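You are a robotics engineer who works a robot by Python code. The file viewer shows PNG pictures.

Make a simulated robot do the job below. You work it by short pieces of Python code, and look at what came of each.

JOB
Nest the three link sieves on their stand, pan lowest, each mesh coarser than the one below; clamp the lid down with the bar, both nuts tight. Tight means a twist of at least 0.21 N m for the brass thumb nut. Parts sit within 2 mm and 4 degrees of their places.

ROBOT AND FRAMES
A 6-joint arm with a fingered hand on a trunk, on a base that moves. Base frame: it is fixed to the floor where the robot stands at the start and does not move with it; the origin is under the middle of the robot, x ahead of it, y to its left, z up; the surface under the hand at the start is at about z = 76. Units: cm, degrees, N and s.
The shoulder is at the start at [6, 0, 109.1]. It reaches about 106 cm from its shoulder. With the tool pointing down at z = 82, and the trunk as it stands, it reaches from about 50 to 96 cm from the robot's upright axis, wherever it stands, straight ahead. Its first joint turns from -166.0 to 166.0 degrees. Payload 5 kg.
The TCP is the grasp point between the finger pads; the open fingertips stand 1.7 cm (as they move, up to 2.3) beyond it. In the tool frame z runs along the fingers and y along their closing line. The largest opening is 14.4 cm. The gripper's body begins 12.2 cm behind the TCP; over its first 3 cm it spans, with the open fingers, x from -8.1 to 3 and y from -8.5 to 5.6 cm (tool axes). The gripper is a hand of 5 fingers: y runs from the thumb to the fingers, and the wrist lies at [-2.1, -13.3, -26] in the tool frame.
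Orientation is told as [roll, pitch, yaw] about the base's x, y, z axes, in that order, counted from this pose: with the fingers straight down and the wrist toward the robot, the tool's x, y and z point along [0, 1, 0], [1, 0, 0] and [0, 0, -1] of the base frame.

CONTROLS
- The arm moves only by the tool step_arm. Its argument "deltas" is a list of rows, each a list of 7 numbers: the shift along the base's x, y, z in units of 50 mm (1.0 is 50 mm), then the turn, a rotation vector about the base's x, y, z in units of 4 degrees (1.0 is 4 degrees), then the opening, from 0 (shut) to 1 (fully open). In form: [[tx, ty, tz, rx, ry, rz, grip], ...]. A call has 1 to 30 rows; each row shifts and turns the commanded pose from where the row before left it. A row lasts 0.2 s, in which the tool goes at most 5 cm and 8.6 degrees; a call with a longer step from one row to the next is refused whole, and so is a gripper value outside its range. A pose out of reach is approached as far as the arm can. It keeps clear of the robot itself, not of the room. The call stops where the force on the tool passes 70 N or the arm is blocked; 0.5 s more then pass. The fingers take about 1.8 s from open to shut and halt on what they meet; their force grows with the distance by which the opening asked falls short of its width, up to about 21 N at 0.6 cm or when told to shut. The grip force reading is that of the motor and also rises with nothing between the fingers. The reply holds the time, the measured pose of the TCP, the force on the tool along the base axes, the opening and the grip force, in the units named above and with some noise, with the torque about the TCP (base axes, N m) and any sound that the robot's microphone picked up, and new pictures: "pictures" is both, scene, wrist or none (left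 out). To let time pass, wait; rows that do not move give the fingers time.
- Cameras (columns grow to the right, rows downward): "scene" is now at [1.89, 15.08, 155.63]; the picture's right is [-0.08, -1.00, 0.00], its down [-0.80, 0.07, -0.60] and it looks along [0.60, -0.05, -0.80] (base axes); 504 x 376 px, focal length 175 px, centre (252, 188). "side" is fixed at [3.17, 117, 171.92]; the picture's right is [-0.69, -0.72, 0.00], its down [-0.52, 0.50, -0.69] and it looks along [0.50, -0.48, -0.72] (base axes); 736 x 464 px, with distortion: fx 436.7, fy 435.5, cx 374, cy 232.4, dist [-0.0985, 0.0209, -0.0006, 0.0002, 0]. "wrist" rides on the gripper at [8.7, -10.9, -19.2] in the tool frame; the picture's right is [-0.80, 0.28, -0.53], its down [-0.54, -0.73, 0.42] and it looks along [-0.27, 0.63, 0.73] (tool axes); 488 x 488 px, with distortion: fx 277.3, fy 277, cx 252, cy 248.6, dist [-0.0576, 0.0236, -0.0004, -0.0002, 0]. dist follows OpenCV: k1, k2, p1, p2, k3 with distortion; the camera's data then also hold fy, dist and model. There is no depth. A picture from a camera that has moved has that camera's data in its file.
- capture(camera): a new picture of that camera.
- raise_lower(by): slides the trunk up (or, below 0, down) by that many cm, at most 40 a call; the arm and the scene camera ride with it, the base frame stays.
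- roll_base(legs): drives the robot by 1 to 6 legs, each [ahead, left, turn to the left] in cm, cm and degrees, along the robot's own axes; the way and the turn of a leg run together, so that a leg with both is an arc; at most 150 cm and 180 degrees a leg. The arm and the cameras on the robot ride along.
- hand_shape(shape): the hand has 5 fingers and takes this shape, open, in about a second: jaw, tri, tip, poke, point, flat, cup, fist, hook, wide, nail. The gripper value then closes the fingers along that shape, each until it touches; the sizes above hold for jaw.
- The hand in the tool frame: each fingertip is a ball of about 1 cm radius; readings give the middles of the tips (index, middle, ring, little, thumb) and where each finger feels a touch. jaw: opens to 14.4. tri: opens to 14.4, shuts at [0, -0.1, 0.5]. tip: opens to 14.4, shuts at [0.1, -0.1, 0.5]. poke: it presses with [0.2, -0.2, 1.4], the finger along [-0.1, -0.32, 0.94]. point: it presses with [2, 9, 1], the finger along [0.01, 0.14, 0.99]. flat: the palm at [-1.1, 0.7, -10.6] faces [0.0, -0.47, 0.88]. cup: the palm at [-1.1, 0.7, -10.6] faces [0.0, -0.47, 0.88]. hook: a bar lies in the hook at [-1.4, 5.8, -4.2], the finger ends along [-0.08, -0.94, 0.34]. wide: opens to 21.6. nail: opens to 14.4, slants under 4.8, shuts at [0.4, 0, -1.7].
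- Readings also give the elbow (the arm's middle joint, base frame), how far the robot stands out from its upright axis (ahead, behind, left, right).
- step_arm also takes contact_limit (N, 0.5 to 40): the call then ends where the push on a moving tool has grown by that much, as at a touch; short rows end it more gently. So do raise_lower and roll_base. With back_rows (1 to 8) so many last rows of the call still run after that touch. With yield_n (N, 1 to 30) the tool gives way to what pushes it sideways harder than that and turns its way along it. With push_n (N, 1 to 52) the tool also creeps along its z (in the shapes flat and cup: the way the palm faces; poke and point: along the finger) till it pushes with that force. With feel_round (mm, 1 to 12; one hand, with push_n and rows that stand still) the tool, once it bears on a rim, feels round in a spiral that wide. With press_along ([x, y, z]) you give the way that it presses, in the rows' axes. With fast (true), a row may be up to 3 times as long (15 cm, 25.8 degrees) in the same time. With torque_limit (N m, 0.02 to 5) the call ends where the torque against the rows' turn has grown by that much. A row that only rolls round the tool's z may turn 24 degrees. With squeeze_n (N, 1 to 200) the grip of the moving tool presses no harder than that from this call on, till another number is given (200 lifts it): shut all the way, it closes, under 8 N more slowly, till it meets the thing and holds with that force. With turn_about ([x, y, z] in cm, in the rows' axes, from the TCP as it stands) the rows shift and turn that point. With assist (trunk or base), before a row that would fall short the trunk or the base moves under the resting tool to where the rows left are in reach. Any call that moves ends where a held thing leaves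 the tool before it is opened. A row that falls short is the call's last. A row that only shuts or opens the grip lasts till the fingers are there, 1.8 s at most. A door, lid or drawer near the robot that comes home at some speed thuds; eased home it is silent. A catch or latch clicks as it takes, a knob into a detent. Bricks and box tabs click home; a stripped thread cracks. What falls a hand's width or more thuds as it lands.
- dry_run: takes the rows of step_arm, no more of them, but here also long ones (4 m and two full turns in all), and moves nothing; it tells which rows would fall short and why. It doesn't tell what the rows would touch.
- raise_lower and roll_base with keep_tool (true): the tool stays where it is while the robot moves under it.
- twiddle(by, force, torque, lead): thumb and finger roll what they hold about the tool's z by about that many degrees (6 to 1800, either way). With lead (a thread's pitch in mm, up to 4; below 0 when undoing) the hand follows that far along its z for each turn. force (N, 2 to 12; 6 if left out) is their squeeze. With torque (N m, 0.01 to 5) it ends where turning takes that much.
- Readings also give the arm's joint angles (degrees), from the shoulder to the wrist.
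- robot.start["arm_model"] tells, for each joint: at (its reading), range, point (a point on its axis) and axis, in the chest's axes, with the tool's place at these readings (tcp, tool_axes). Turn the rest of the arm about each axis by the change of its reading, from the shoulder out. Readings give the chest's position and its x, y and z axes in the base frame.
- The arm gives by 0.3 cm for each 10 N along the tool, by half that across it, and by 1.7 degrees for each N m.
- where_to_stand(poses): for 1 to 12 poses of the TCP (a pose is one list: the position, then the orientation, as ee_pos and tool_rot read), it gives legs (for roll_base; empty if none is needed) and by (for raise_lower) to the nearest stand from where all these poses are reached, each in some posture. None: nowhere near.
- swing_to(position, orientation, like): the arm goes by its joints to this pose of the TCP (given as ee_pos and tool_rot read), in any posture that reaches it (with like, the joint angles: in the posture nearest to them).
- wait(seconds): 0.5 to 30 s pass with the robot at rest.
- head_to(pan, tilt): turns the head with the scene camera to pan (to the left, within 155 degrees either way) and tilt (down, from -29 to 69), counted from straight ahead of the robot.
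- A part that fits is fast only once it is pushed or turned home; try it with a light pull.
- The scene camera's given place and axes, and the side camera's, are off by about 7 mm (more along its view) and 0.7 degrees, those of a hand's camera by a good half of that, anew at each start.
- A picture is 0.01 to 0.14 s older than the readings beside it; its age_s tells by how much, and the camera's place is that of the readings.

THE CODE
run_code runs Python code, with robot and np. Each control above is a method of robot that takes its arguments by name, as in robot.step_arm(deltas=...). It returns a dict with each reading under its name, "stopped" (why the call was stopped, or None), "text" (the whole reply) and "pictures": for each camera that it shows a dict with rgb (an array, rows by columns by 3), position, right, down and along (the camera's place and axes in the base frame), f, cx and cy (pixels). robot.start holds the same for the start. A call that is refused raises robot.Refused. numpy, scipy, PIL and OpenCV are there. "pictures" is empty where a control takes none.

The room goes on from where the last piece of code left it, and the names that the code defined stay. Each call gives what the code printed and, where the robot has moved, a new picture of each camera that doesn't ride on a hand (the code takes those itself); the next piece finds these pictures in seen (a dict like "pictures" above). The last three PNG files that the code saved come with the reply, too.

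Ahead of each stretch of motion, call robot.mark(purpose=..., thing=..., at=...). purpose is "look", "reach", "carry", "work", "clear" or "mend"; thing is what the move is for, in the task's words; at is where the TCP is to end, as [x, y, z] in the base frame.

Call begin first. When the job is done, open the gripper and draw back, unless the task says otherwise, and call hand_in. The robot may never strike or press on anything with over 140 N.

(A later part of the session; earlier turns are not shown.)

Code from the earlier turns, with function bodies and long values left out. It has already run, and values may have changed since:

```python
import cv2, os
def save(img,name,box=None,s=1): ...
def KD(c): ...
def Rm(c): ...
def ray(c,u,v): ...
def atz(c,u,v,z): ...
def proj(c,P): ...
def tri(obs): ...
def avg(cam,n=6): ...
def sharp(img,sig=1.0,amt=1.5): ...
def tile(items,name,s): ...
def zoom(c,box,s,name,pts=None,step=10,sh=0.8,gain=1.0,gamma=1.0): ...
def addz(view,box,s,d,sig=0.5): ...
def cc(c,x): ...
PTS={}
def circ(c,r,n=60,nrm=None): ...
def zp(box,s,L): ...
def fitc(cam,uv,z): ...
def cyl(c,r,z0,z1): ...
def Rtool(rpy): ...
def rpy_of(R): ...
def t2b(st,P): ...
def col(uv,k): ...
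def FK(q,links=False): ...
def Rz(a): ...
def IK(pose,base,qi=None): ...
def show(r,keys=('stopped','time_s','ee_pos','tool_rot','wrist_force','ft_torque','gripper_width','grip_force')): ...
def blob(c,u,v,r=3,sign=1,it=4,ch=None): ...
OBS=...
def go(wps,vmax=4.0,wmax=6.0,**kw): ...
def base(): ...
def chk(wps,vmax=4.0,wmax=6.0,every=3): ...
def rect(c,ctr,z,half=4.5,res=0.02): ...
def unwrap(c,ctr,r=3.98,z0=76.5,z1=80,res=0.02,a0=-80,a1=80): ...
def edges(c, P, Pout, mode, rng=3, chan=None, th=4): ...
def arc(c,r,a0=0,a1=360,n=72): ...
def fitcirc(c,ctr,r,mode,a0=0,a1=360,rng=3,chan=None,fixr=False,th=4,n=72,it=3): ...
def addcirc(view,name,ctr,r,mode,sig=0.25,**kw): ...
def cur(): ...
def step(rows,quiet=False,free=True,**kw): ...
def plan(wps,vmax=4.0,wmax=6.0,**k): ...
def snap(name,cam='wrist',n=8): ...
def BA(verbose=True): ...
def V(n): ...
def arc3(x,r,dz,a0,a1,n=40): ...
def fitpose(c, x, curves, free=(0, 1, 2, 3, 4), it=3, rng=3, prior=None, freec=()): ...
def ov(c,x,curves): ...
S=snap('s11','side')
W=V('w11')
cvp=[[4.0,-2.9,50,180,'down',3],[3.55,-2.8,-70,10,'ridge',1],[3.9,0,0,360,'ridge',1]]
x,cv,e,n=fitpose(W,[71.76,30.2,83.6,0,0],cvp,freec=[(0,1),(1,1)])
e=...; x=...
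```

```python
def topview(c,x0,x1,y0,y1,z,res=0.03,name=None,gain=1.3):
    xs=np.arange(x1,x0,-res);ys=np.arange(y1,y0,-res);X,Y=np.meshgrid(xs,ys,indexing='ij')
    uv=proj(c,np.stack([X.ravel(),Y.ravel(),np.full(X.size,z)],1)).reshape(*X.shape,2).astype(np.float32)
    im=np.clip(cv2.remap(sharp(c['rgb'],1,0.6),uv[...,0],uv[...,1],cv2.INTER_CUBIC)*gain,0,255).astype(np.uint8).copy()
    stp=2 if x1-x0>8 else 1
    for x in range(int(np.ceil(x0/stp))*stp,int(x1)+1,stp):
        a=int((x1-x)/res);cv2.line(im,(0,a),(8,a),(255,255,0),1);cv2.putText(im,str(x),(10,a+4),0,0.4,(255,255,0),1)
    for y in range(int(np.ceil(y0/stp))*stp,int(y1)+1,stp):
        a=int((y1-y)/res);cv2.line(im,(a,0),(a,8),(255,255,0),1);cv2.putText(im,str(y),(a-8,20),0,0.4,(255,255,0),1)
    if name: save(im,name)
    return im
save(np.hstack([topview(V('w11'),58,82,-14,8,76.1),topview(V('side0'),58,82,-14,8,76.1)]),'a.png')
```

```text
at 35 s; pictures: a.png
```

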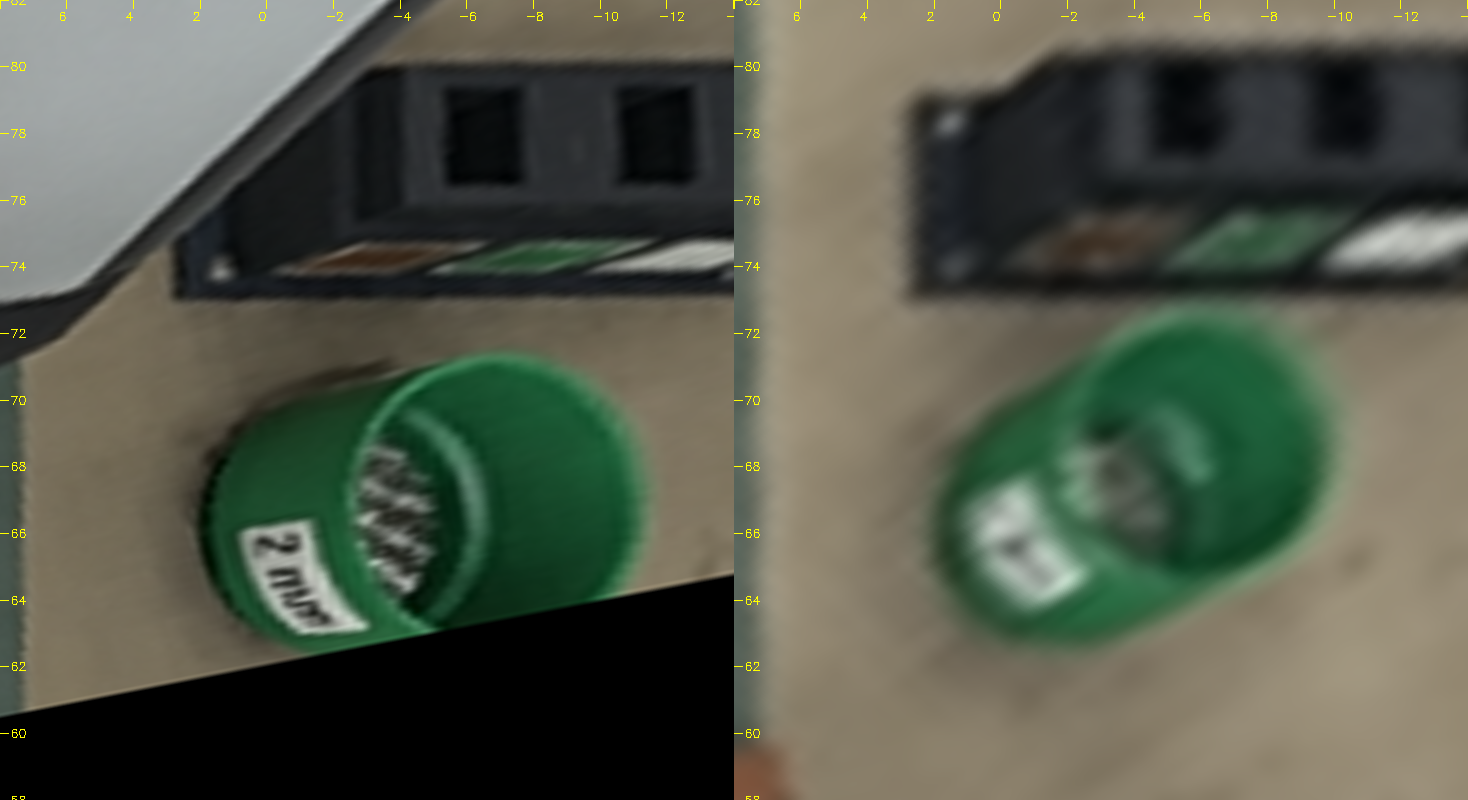

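```python
robot.mark(purpose='reach',thing='2 mm sieve (green)',at=[66.3,-1.2,79.25])
wps=[([71.0,29.5,97.5],[-11,0,0],0.72),([69,20,100.5],[-11,0,-12],0.72),([66.6,4,95],[-11,0,-38],0.72),([66.3,-1.2,85],[-11,0,-45],0.72)]
chk(wps)
r=go(wps)
W=snap('w12');S=snap('s12','side')
x,rr,e,uv=fitcirc(W,[66.15,-1.5,79.6],3.88,'ridge',chan=[0,1,0],th=1,rng=5);print(x,rr,e,len(uv))
zoom(W,(130,200,330,420),5,'a.png',col(uv,0),gamma=0.7)
```

```text
[ 71.4  30.4  90.  -11.   -0.1   0.    0.7] [ 27.  12.  94.   2.  43. -49.] 0.0 j6 [ 58.  33. 116.] 0.105
[ 70.9  29.3  97.8 -11.    0.   -0.1   0.7] [ 28.  11.  84.  -4.  56. -51.] 0.0 j6 [ 58.  32. 124.] 0.126
[ 68.7  18.3 100.4 -11.    0.  -14.5   0.7] [ 36.  17.  73. -11.  61. -43.] 0.0 j6 [ 57.  24. 126.] 0.115
[ 67.    7.7  97.3 -11.    0.  -32.1   0.7] [ 41.  26.  64. -21.  60. -27.] 0.0 j6 [ 57.  17. 123.] 0.103
[ 66.3   0.1  88.9 -11.    0.  -43.5   0.7] [ 44.  36.  61. -26.  54. -13.] 0.0 j6 [ 59.  11. 115.] 0.097
[ 66.3  -1.2  85.  -11.    0.  -45.    0.7] [ 45.  38.  63. -27.  50.  -9.] 0.0 j6 [ 59.  10. 111.] 0.099
14 rows
{'stopped': None, 'time_s': 38.3, 'ee_pos': [66.33, -1.2, 85.09], 'tool_rot': [-11.1, 0.2, -44.8], 'wrist_force': [0.1, -0.6, 0.3], 'ft_torque': [0.04, -0.03, 0.03], 'gripper_width': 10.18, 'grip_force': 0.1}
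  dev [0.03 0.   0.09] [0.07 0.21 0.2 ] est [66.31 -1.2  85.02] [-11.03   0.05 -44.95] {}
[66.45 -1.56 79.6 ] 3.86 0.018 70
at 38 s; pictures: scene, side, a.png
```

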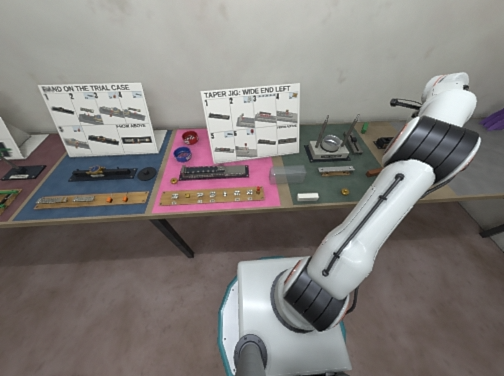

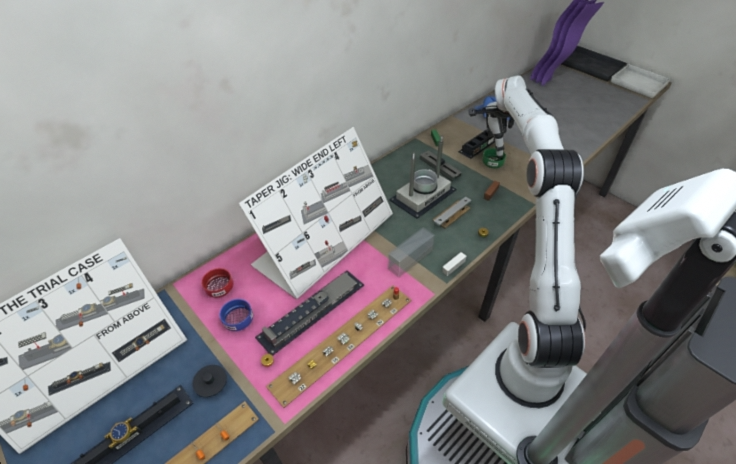

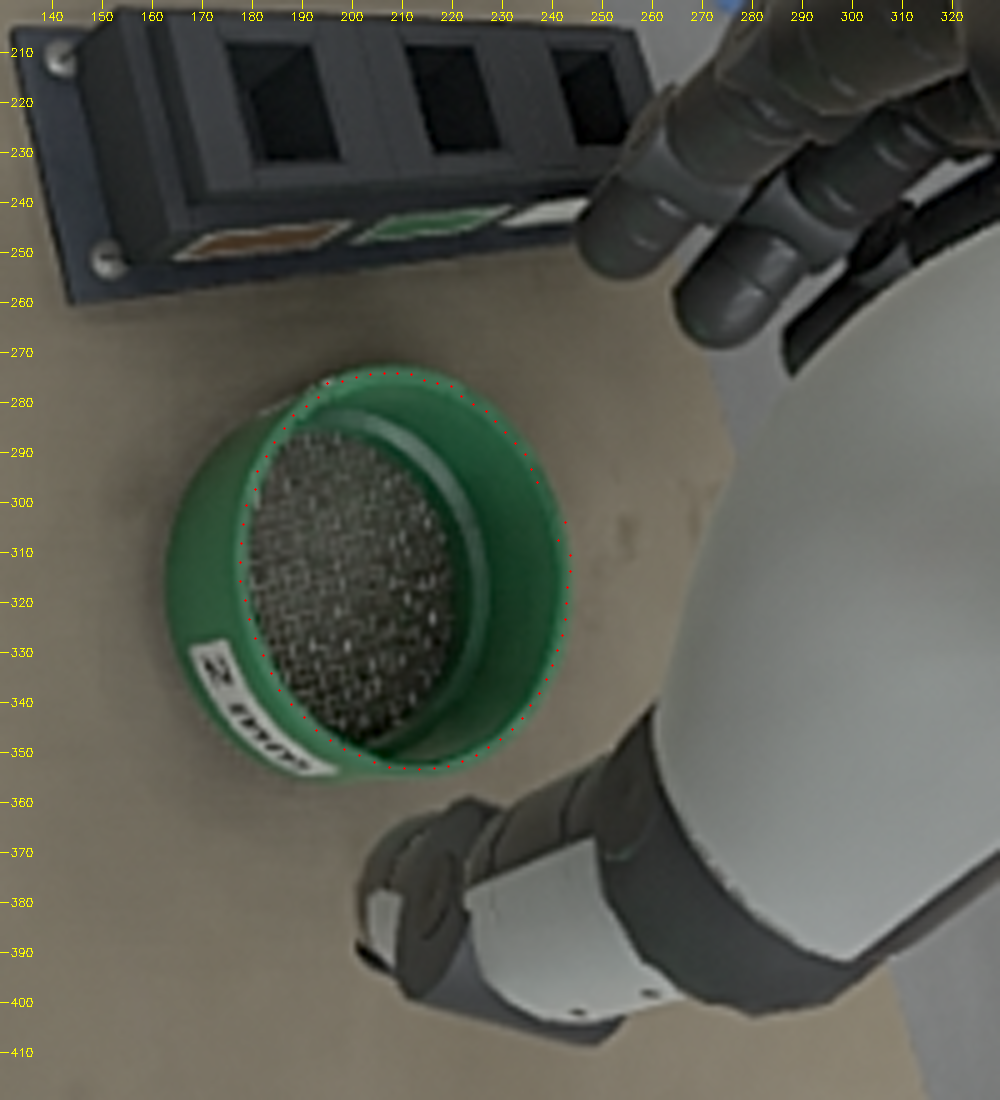

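```python
robot.mark(purpose='reach',thing='2 mm sieve (green)',at=[66.5,-1.25,79.25])
r=go([([66.5,-1.25,82],[-11,0,-45],0.72),([66.5,-1.25,79.25],None,0.68)],vmax=1.5)
W=snap('w13')
x,rr,e,uv=fitcirc(W,[66.4,-1.55,79.6],3.88,'ridge',chan=[0,1,0],th=1,rng=5,a0=-85,a1=120);print(x,rr,e,len(uv))
zoom(W,(150,200,350,420),4,'a.png',col(uv,0),gamma=0.7)
```

```text
{'stopped': None, 'time_s': 40.0, 'ee_pos': [66.33, -1.06, 79.24], 'tool_rot': [-11.1, 0.2, -44.8], 'wrist_force': [0.1, -0.4, 0.1], 'ft_torque': [0.01, -0.01, 0.0], 'gripper_width': 9.72, 'grip_force': 0.1}
  dev [-0.17  0.19 -0.01] [0.07 0.21 0.2 ] est [66.47 -1.21 79.25] [-11.02   0.04 -44.96] {}
[66.48 -1.44 79.6 ] 3.753 0.024 72
at 40 s; pictures: scene, side, a.png
```

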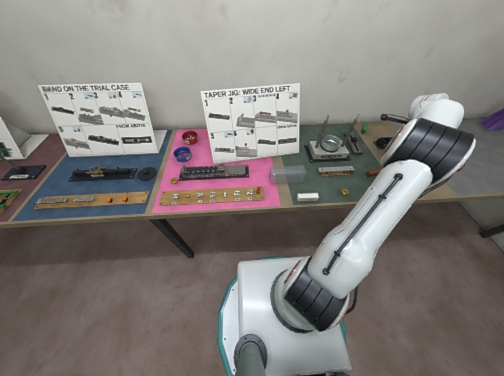

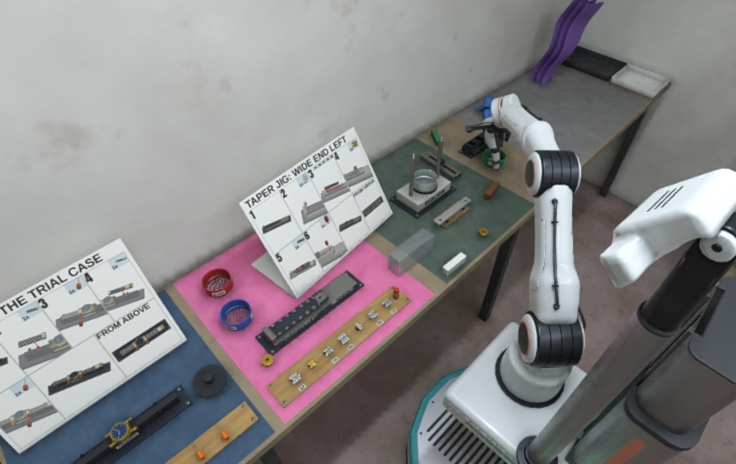

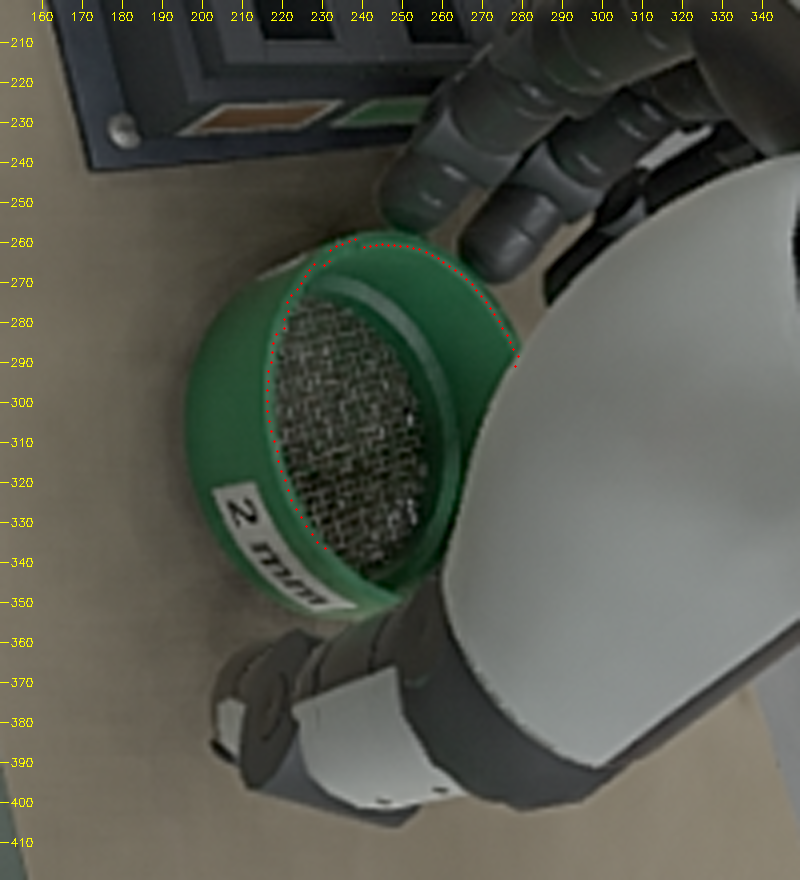

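```python
r=step([[0,0,0,0,0,0,0.45]]*2,squeeze_n=14)
W=snap('w14')
if r['grip_force']>9 and 6.8<r['gripper_width']<7.5:
    robot.mark(purpose='carry',thing='2 mm sieve (green)',at=[71.55,30.5,86.3])
    r=go([([66.5,-0.8,86],[-11,0,-45]),([68.5,12.5,100],[-11,0,-24]),([70.8,24,102.7],[-11,0,-6]),([71.5,30.1,99.8],[-11,0,0]),[71.55,30.5,89.5]],vmax=3.5)
    W=snap('w15');S=snap('s15','side')
    zoom(W,(120,200,350,440),4.5,'a.png',gamma=0.7)
    zoom(V('w14'),(170,230,300,380),6,'b.png',gamma=0.7)
```

```text
{'stopped': None, 'time_s': 41.2, 'ee_pos': [66.43, -1.13, 79.15], 'tool_rot': [-11.1, 0.2, -44.8], 'wrist_force': [-0.6, 0.0, 0.9], 'ft_torque': [0.04, -0.03, -0.01], 'gripper_width': 7.11, 'grip_force': 14.1}
  dev [-0.04  0.08 -0.1 ] [0.06 0.17 0.16] est [66.46 -1.2  79.23] [-11.04   0.07 -44.93] {'mean force': [-0.42, -0.04, 0.2], 'touch': [[0.64, 3.92, 0.6], [-1.49, 4.04, 0.5], None, None, [-0.1, -3.8, 0.42]]}
{'stopped': None, 'time_s': 45.4, 'ee_pos': [71.59, 30.53, 89.47], 'tool_rot': [-11.2, 0.0, -0.2], 'wrist_force': [-0.1, 0.3, -1.6], 'ft_torque': [-0.01, 0.03, -0.02], 'gripper_width': 7.05, 'grip_force': 13.4}
  dev [ 0.04  0.03 -0.03] [-0.2  0.  -0.2] est [71.56 30.51 89.49] [-11.04   0.    -0.04] {'touch': [[0.74, 3.87, 0.57], [-1.52, 4.03, 0.47], None, None, [-0.22, -3.77, 0.37]]}
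at 45 s; pictures: scene, side, a.png, b.png
```

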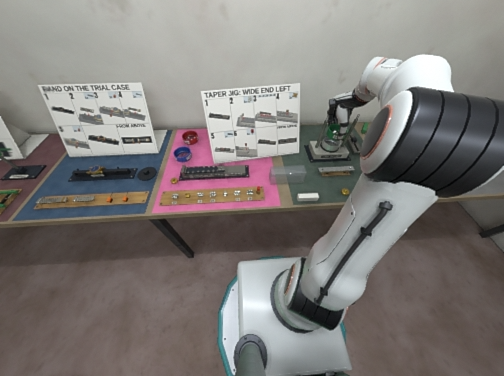

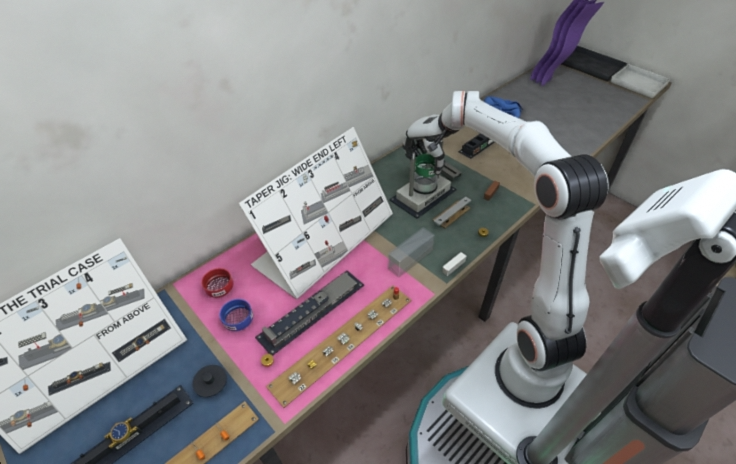

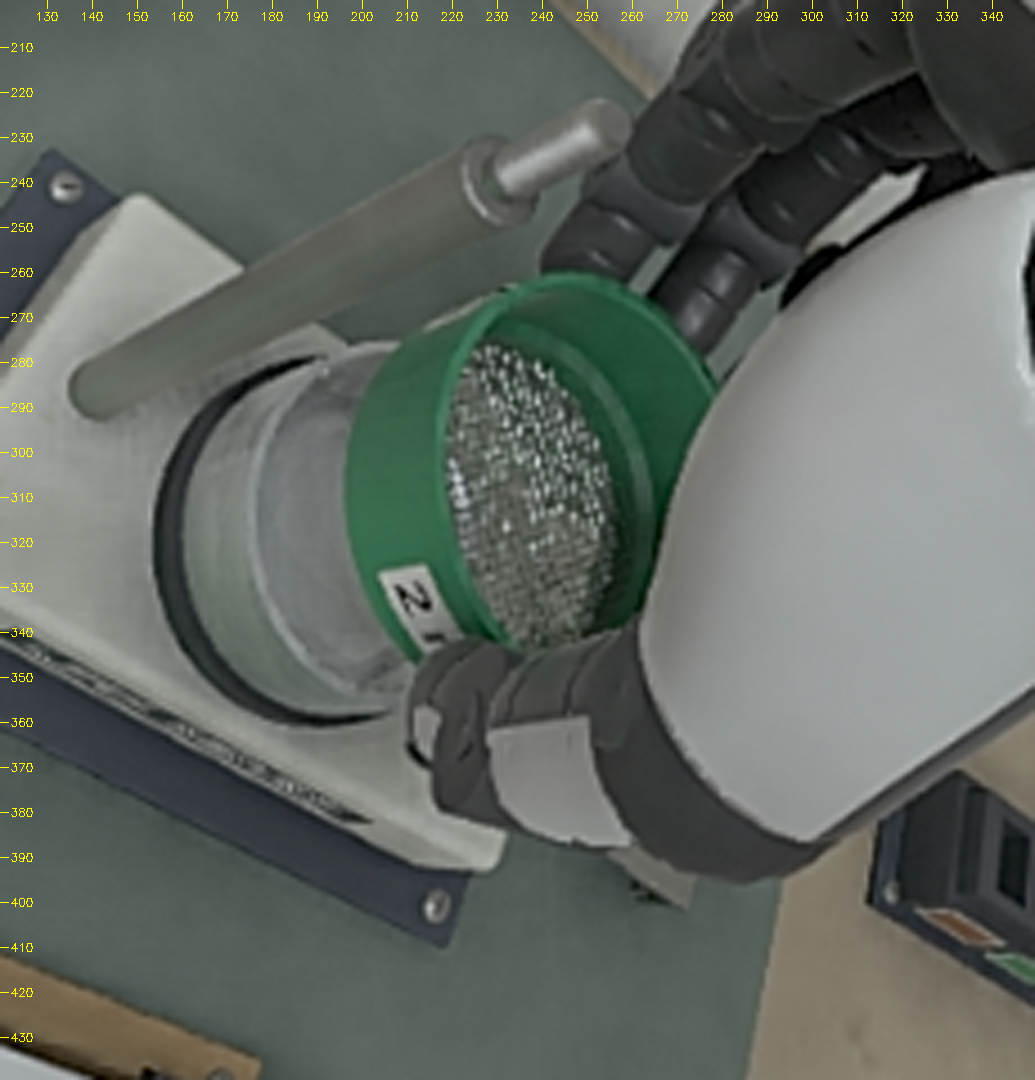

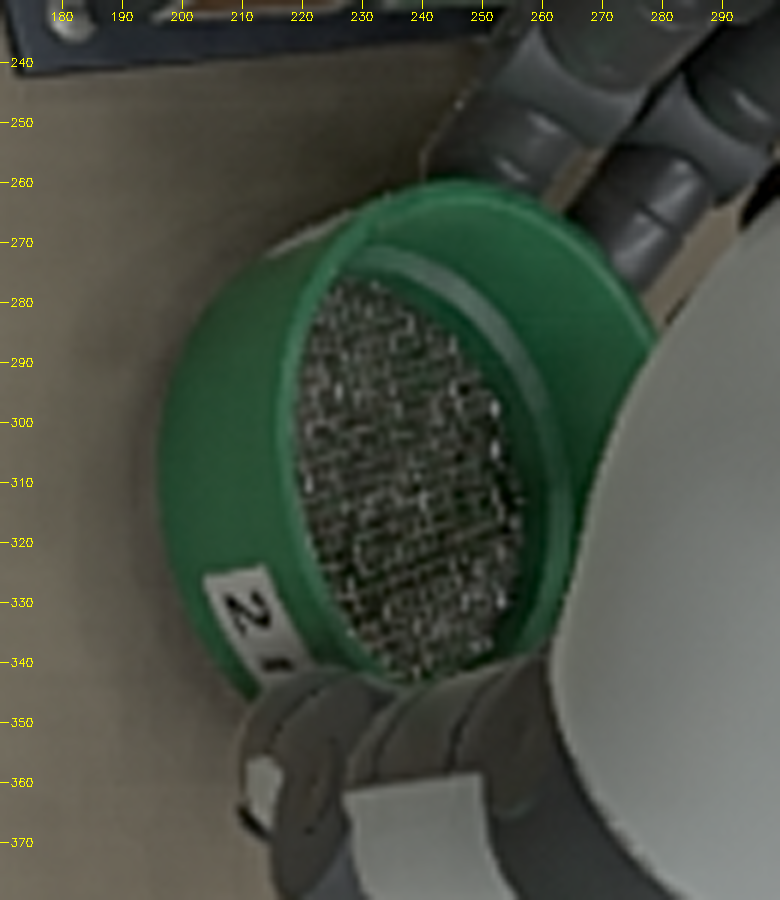

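```python
def held(view,z_rim,ctr,ch=None,plot='a.png'):
    W=V(view)
    cv=[[4.0,0,-25,25,'col',2],[4.0,-2.85,65,160,'col',2]]
    x,cv,e,n=fitpose(W,[ctr[0],ctr[1],z_rim,0,0],cv,free=(0,1),rng=4);print('held fixed z',x,e,n)
    cv2_=cv+[[3.88,0,90,160,'ridge',0.5]]
    y,_,e,n=fitpose(W,x,cv2_,free=(0,1,2,3,4),rng=2,prior={2:(z_rim,0.1)});print('held free',y,e,n)
    if plot: zoom(W,(150,235,300,375),7,plot,ov(W,x,cv2_),gamma=0.7)
    return x
print('pan in w9 ->');held('w9',83.62,[71.75,30.2],plot='b.png');print(V('w9')['tool'][0])
print('green w14');held('w14',79.6,[66.4,-1.5],plot=None) if False else None
print('green w15');x=held('w15',89.49+0.37,[71.75,30.2])
W=V('w15')
print('ring',fitcirc(W,[71.7,30.25,79.9],4.32,'up',a0=40,a1=190,fixr=True)[:3])
print('pan rim',fitcirc(W,[71.7,30.25,83.58],3.9,'ridge',a0=50,a1=175,fixr=True,th=1)[:3])
print('pan wall',fitcirc(W,[71.7,30.25,80.75],4.0,'down',a0=50,a1=175,fixr=True,th=1)[:3])
print('w9 ring',fitcirc(V('w9'),[71.7,30.25,79.9],4.32,'up',a0=60,a1=170,fixr=True)[:3])
```

```text
pan in w9 ->
held fixed z [71.76 30.24 83.62  0.    0.  ] 0.008 [0, 23]
held free [71.91 30.04 83.22  1.58  0.15] 0.011 [12, 23, 17]
[71.54 30.47 83.45]
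green w14
green w15
held fixed z [71.54 30.04 89.86  0.    0.  ] 0.015 [8, 21]
held free [71.67 29.95 89.62 -0.77 -0.92] 0.01 [11, 21, 13]
ring (array([71.7 , 30.24, 79.9 ]), 4.32, 0.01)
pan rim (array([71.62, 30.21, 83.58]), 3.9, 0.011)
pan wall (array([71.66, 30.23, 80.75]), 4.0, 0.01)
w9 ring (array([71.71, 30.24, 79.9 ]), 4.32, 0.009)
at 45 s; pictures: b.png, a.png
```

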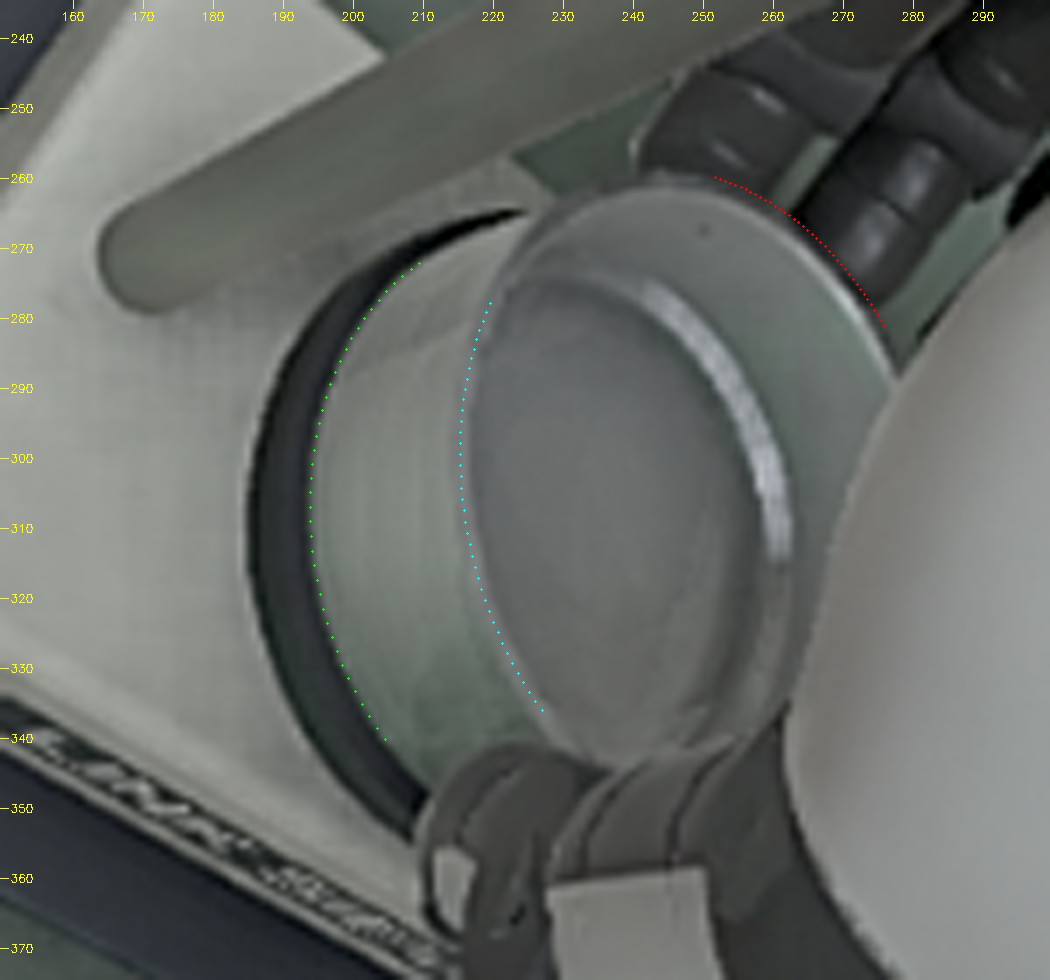

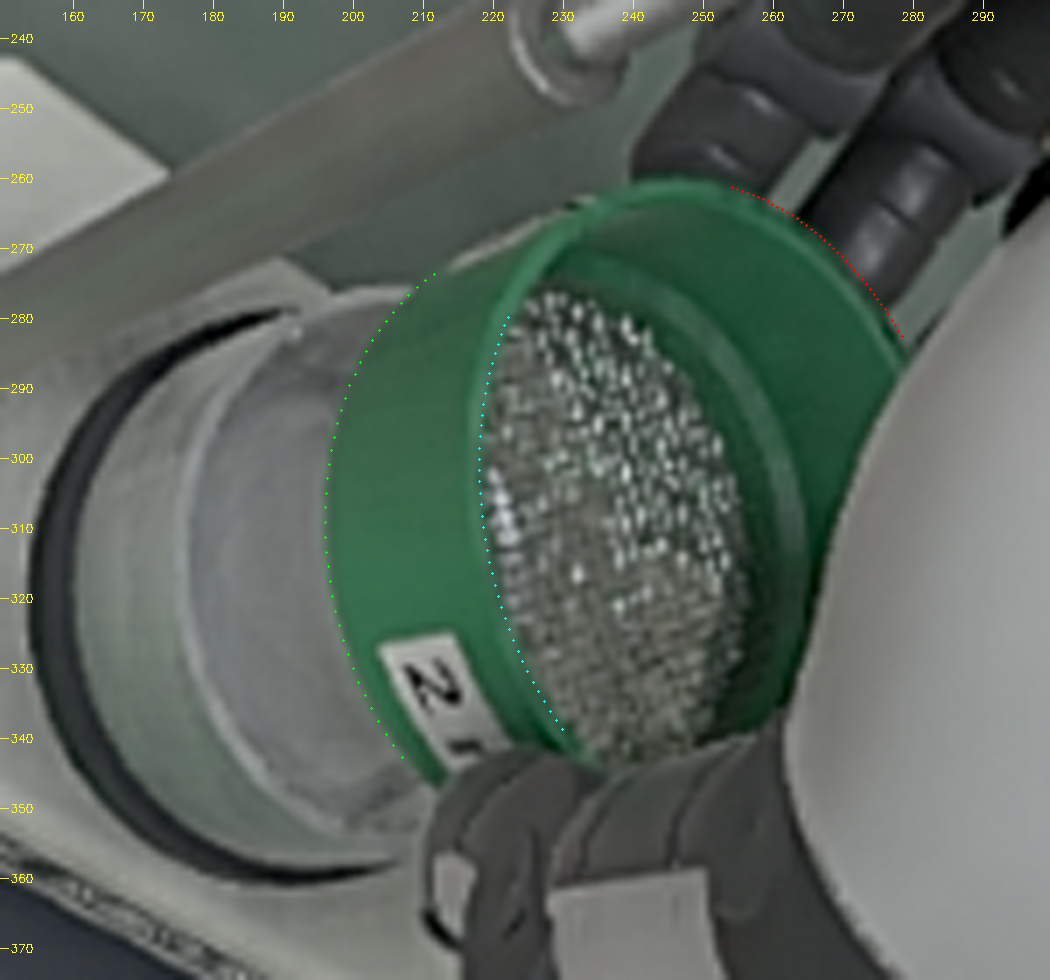

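```python
robot.mark(purpose='carry',thing='2 mm sieve (green)',at=[71.6,30.69,86.15])
r=go([([71.6,30.69,87.8],[-11,0,0]),[71.6,30.69,85.7]],vmax=0.45,contact_limit=5)
W=snap('w16')
zoom(W,(150,220,300,390),6,'a.png',gamma=0.7)
```

```text
{'stopped': "stopped in row 11: the force on the tool changed by as much as was asked; the commanded pose now lies on the row's line, as far along as the tool got", 'time_s': 48.4, 'ee_pos': [71.54, 30.85, 86.03], 'tool_rot': [-11.1, 0.0, -0.2], 'wrist_force': [0.5, -0.7, 0.9], 'ft_torque': [0.01, 0.05, 0.01], 'gripper_width': 7.05, 'grip_force': 13.6}
  dev [-0.06  0.16  0.33] [-0.1  0.  -0.2] est [71.54 30.85 86.03] [-11.1   0.   -0.2] {'touch': [[0.64, 3.82, 0.54], [-1.48, 4.04, 0.51], None, None, [-0.2, -3.77, 0.38]]}
at 48 s; pictures: scene, side, a.png
```

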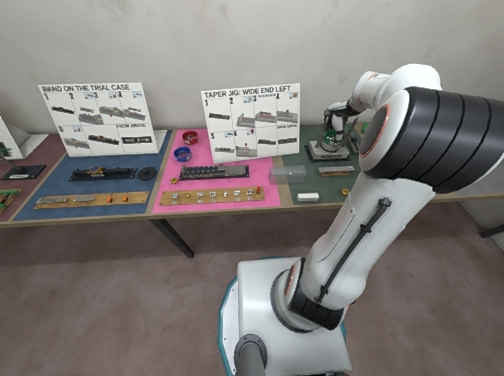

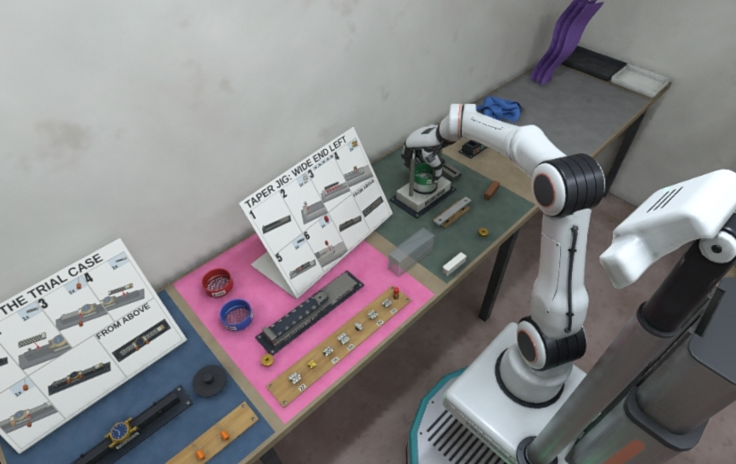

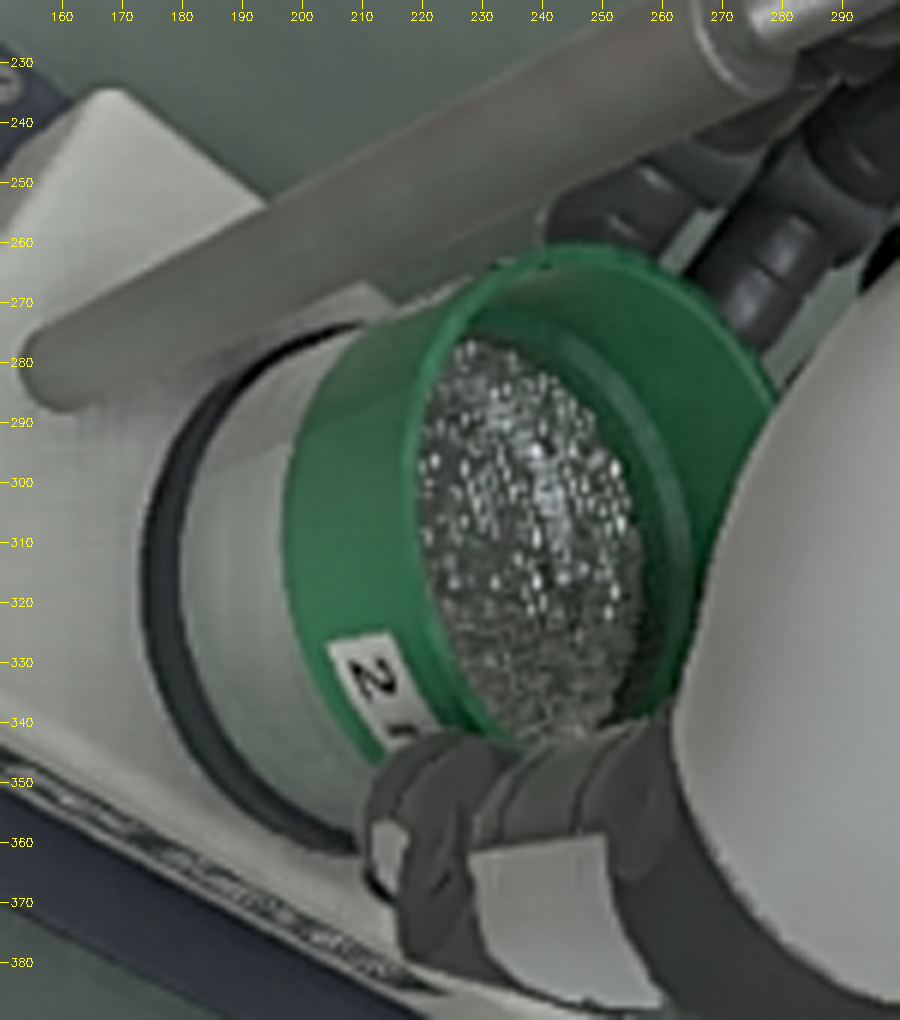

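```python
def handsph(g,held=None):
    w=g*7.2+1.1;Sx=[]
    for x,zt in((0.9,.5),(-1.6,.6),(-3.9,0),(-6.1,-2)):
        for t in np.linspace(0,1,5): Sx.append([x*(1+0.05*t),w*(1-t)+5*t+1.6*np.sin(np.pi*t),zt*(1-t)-10*t,1.25])
    for t in np.linspace(0,1,6): Sx.append([0.9*t,-w*(1-t)-3.8*t-1.0*np.sin(np.pi*t),.4*(1-t)-12*t,1.2+1.1*t])
    for x in(0.9,-2.3,-5.6):
        for y in(3,0,-3,-6): Sx.append([x,y,-12.6+0.53*(y-.7),1.8])
    Sx+=[[-2.1,-9.1,-20.4,4.7],[-2.1,-13.3,-26,5],[8.7,-10.9,-19.2,2.2],[5,-10,-19.8,1.3]]
    if held is not None: Sx+=held
    return np.array(Sx)
SIEVE=[[3.3*np.cos(a)-0.3+0.19*z,3.3*np.sin(a),z+0.19*-3.3*np.cos(a),0.9] for a in np.linspace(0,6.28,12,endpoint=False) for z in(0.4,2.6)]
def quad(a,b,c,d,n=40):
    a,b,c,d=[np.array(k,float) for k in(a,b,c,d)];s,t=np.meshgrid(np.linspace(0,1,n),np.linspace(0,1,n));s=s.ravel()[:,None];t=t.ravel()[:,None]
    return (a*(1-s)+b*s)*(1-t)+(d*(1-s)+c*s)*t
OB={'taper':quad(PTS['taBR'],PTS['taBL'],PTS['taTL'],PTS['taTR']),'trial':quad(PTS['trBR'],PTS['trBR']+[0,41,0],PTS['trTR']+[0,41,0],PTS['trTR']),
    'wall':quad([97.3,0,76],[97.3,130,76],[97.3,130,130],[97.3,0,130],100)}
for k in 'LR':
    c=PTS['p%sb'%k];OB['post'+k]=np.vstack([circ([c[0],c[1],z],0.6 if z<94 else 0.3,8) for z in np.arange(80,96.3,0.4)])
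from scipy.spatial import cKDTree
OT={k:cKDTree(v) for k,v in OB.items()}
def clear(wps,held=None,vmax=4.0,wmax=6.0):
    rows,Z=plan(wps,vmax/3,wmax/3);best={}
    for z in Z:
        Sx=handsph(z[6],held);P=z[:3]+Sx[:,:3]@Rtool(z[3:6]).T
        for k,T in OT.items():
            d=T.query(P)[0]-Sx[:,3];i=np.argmin(d)
            if k not in best or d[i]<best[k][0]: best[k]=(round(float(d[i]),1),np.round(z[:3],1),np.round(Sx[i,:3],1))
    for k,v in best.items():
        if v[0]<8: print(k,*v)
robot.mark(purpose='clear',thing='2 mm sieve (green)',at=[71.4,30.6,93])
r=step([[0,0,0,0,0,0,0.56],[0,0,0,0,0,0,0.64],[0,0,0,0,0,0,0.70],[0,0,0,0,0,0,0.70]],quiet=True)
r=go([([71.4,30.6,93],[-11,0,0],0.72)],vmax=2.5)
W=snap('w17')
print('ring',fitcirc(W,[71.7,30.25,79.9],4.32,'up',a0=40,a1=190,fixr=True)[:3])
cvp=[[4.0,-2.85,50,180,'col',3],[3.88,0,0,360,'ridge',0.5]]
x,cv,e,n=fitpose(W,[71.76,30.2,86.4,0,0],cvp);print(x,e,n)
zoom(W,(120,230,270,400),6,'a.png',ov(W,x,cv),gamma=0.7)
for v in('w1','w2','side0'):
    print(v,'red',fitcirc(V(v),[84.6,99.15,79.6],3.88,'ridge',chan=[1,0,0],th=.5)[:3],'blue',fitcirc(V(v),[72.1,101,79.6],3.88,'ridge',chan=[0,0,1],th=.5)[:3])
wps=[([70.5,31.5,99],[-11,0,0]),([65,48,103],[-11,0,3]),([63,72,103],[-11,0,10]),([68,94.5,101.5],[-11,0,18]),([79,99.3,96],[-11,0,20]),([84.45,99.45,85],[-11,0,20])]
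chk(wps);clear(wps)
```

```text
{'stopped': None, 'time_s': 52.6, 'ee_pos': [71.27, 30.42, 92.98], 'tool_rot': [-10.7, -0.2, -0.1], 'wrist_force': [-0.3, 0.1, 0.5], 'ft_torque': [-0.02, -0.03, -0.05], 'gripper_width': 10.38, 'grip_force': 0.1}
  dev [-0.13 -0.18 -0.02] [ 0.3 -0.2 -0.1] est [71.36 30.54 92.99] [-10.9   -0.07  -0.03] {}
ring (array([71.77, 30.35, 79.9 ]), 4.32, 0.001)
[71.75 30.47 86.3  -0.48 -0.02] 0.016 [23, 85]
w1 red (array([85.19, 99.21, 79.6 ]), 4.02, 0.035) blue (array([ 72.43, 100.87,  79.6 ]), 3.936, 0.024)
w2 red (array([85.26, 99.21, 79.6 ]), 4.023, 0.039) blue (array([ 72.43, 100.85,  79.6 ]), 3.928, 0.033)
side0 red (array([85.23, 99.09, 79.6 ]), 4.015, 0.039) blue (array([ 72.5 , 100.71,  79.6 ]), 3.951, 0.042)
[ 71.4  30.5  93.  -10.9  -0.1  -0.    0.7] [ 27.  11.  91.  -1.  48. -49.] 0.0 j6 [ 58.  33. 119.] 0.115
[ 69.8  32.7 100.1 -11.    0.    0.1   0.7] [ 26.   7.  86.  -7.  58. -48.] 0.0 j6 [ 56.  36. 126.] 0.13
[ 66.   43.4 102.7 -11.    0.    2.    0.7] [ 15.  -5.  95. -14.  60. -37.] 0.0 j6 [ 53.  46. 129.] 0.128
[ 64.1  54.9 103.  -11.    0.    4.7   0.7] [  0. -10. 100. -24.  62. -22.] 0.0 j6 [ 51.  57. 129.] 0.125
[ 63.1  66.5 103.  -11.    0.    8.2   0.7] [-16.  -9.  99. -34.  65.  -8.] 0.0 j6 [ 50.  67. 129.] 0.132
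[ 63.4  78.2 102.9 -11.    0.   12.1   0.7] [-29.  -2.  92. -42.  69.   2.] 0.0 j6 [ 50.  78. 129.] 0.137
[ 65.8  89.6 102.2 -11.    0.   16.1   0.7] [-38.  11.  78. -45.  72.   5.] 0.0 j6 [ 52.  89. 128.] 0.12
[ 73.   97.6  99.6 -11.    0.   19.3   0.7] [-39.  30.  54. -44.  76.  -0.] 0.0 j6 [ 59.  96. 126.] 0.086
[ 81.6  99.4  92.4 -11.    0.   20.    0.7] [-36.  49.  34. -42.  76.  -5.] 0.0 j6 [ 68.  98. 118.] 0.049
[ 84.4  99.4  85.  -11.    0.   20.    0.7] [-34.  54.  36. -39.  67.  -1.] 0.0 j6 [ 71.  98. 111.] 0.055
27 rows
taper 5.2 [ 70.6  96.5 100.6] [-6.1  6.3 -2. ]
wall 3.1 [84.4 99.4 85. ] [-6.3  7.2 -6. ]
postL 4.2 [ 68.8  35.  101.1] [0.9 6.3 0.5]
postR 4.4 [71.3 30.5 93.5] [-6.1  6.3 -2. ]
at 53 s; pictures: scene, side, a.png
```

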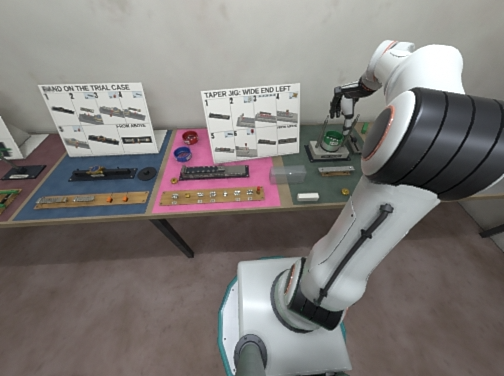

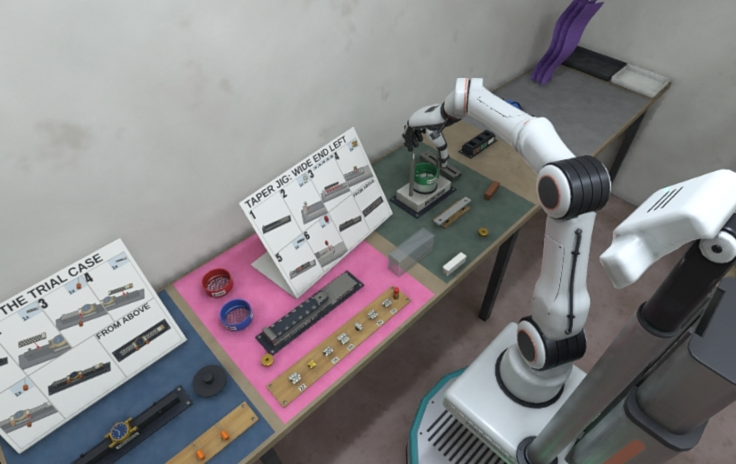

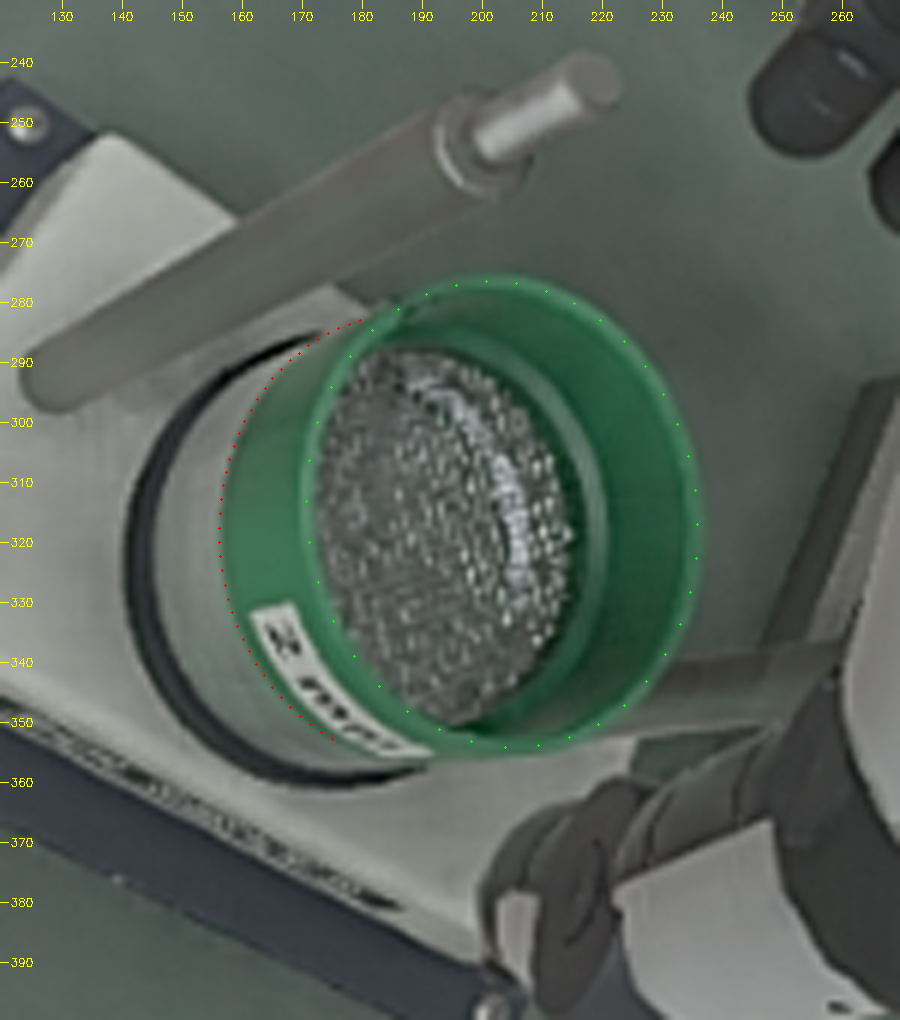

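```python
robot.mark(purpose='reach',thing='4 mm sieve (red)',at=[85,99.5,79.25])
wps[-1]=([84.9,99.5,85],[-11,0,20])
r=go(wps,vmax=4.3)
W=snap('w18');S=snap('s18','side')
x,rr,e,uv=fitcirc(W,[85.1,99.2,79.6],4.0,'col',th=1,rng=5,a0=-110,a1=30,fixr=True);print(x,rr,e,len(uv))
print(fitpose(W,[85.1,99.2,79.6,0,0],[[4.0,0,-110,30,'col',2],[4.0,-2.85,80,200,'col',2]],free=(0,1,2),rng=5)[::2])
zoom(W,(120,200,330,460),4,'a.png',col(uv,2),gamma=0.7)
```

```text
{'stopped': None, 'time_s': 58.7, 'ee_pos': [84.96, 99.34, 85.06], 'tool_rot': [-11.0, -0.1, 20.3], 'wrist_force': [-0.5, 0.1, -0.5], 'ft_torque': [-0.04, -0.01, 0.04], 'gripper_width': 10.39, 'grip_force': 0.1}
  dev [ 0.06 -0.16  0.06] [ 0.03 -0.09  0.3 ] est [84.92 99.46 85.02] [-11.    -0.02  20.07] {}
[84.72 99.22 79.6 ] 4.0 0.014 52
(array([85.44, 98.89, 78.73,  0.  ,  0.  ]), 0.025)
at 59 s; pictures: scene, side, a.png
```

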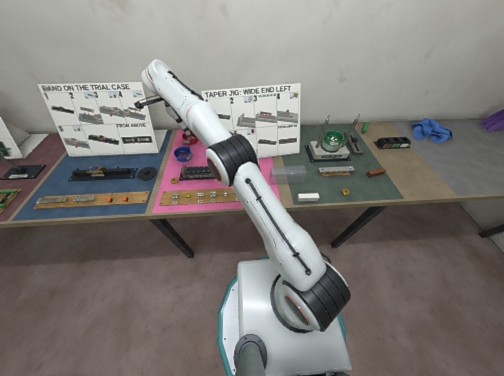

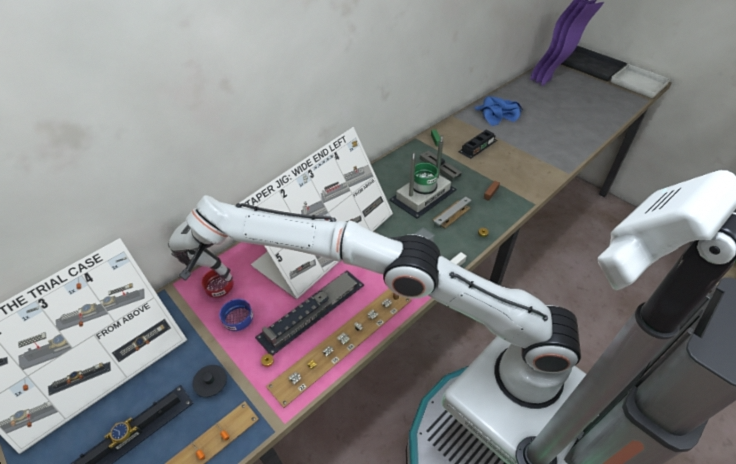

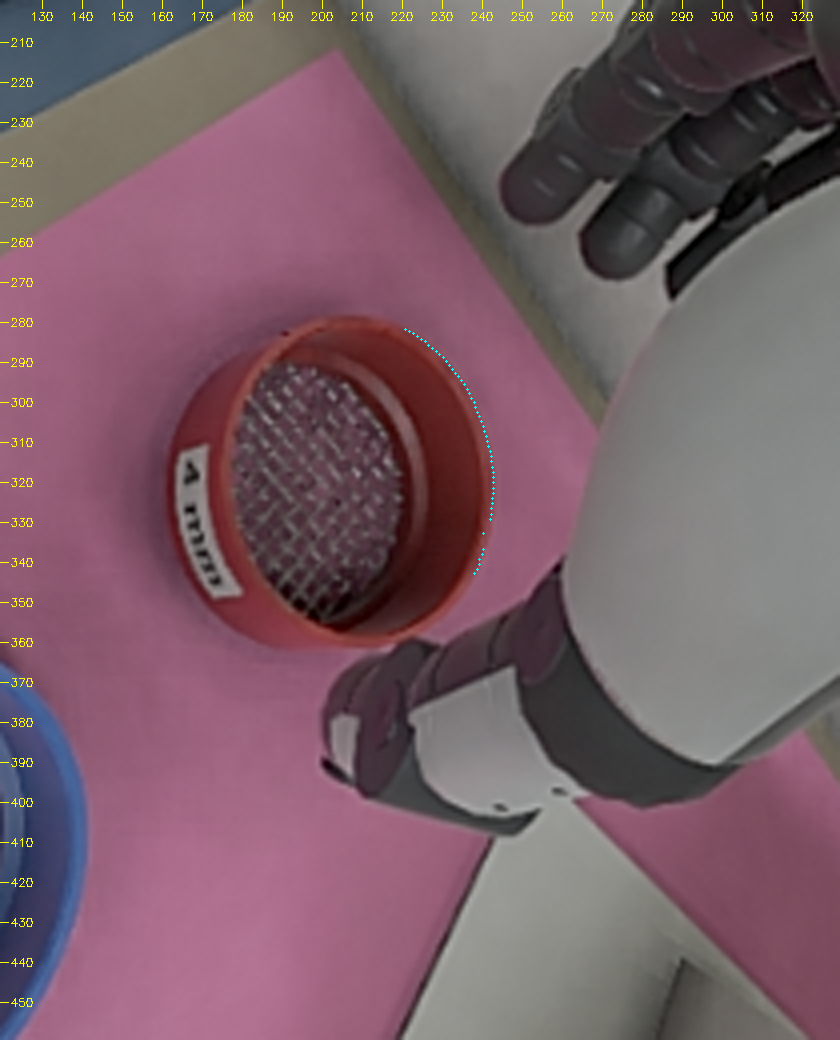

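```python
print(fitcirc(W,[84.8,99.15,79.6],3.88,'ridge',chan=[1,0,-1],th=1,rng=3)[:3])
robot.mark(purpose='reach',thing='4 mm sieve (red)',at=[84.65,99.4,79.3])
r=go([([84.65,99.4,82],[-11,0,20],0.72),([84.65,99.4,79.3],None,0.68)],vmax=1.5)
W=snap('w19')
x,rr,e,uv=fitcirc(W,[84.8,99.15,79.6],3.88,'ridge',chan=[1,0,-1],th=1,rng=5,a0=-20,a1=185);print(x,rr,e,len(uv))
zoom(W,(150,200,350,420),4,'a.png',col(uv,2),gamma=0.7)
```

```text
(array([84.7 , 99.21, 79.6 ]), 3.833, 0.011)
{'stopped': None, 'time_s': 60.4, 'ee_pos': [84.74, 99.27, 79.3], 'tool_rot': [-11.0, -0.1, 20.4], 'wrist_force': [-0.3, 0.3, 0.3], 'ft_torque': [0.0, 0.01, 0.01], 'gripper_width': 9.88, 'grip_force': 0.1}
  dev [ 0.09 -0.13 -0.  ] [ 0.03 -0.09  0.4 ] est [84.67 99.37 79.3 ] [-11.    -0.02  20.08] {}
[84.61 99.25 79.6 ] 3.819 0.01 70
at 60 s; pictures: scene, side, a.png
```

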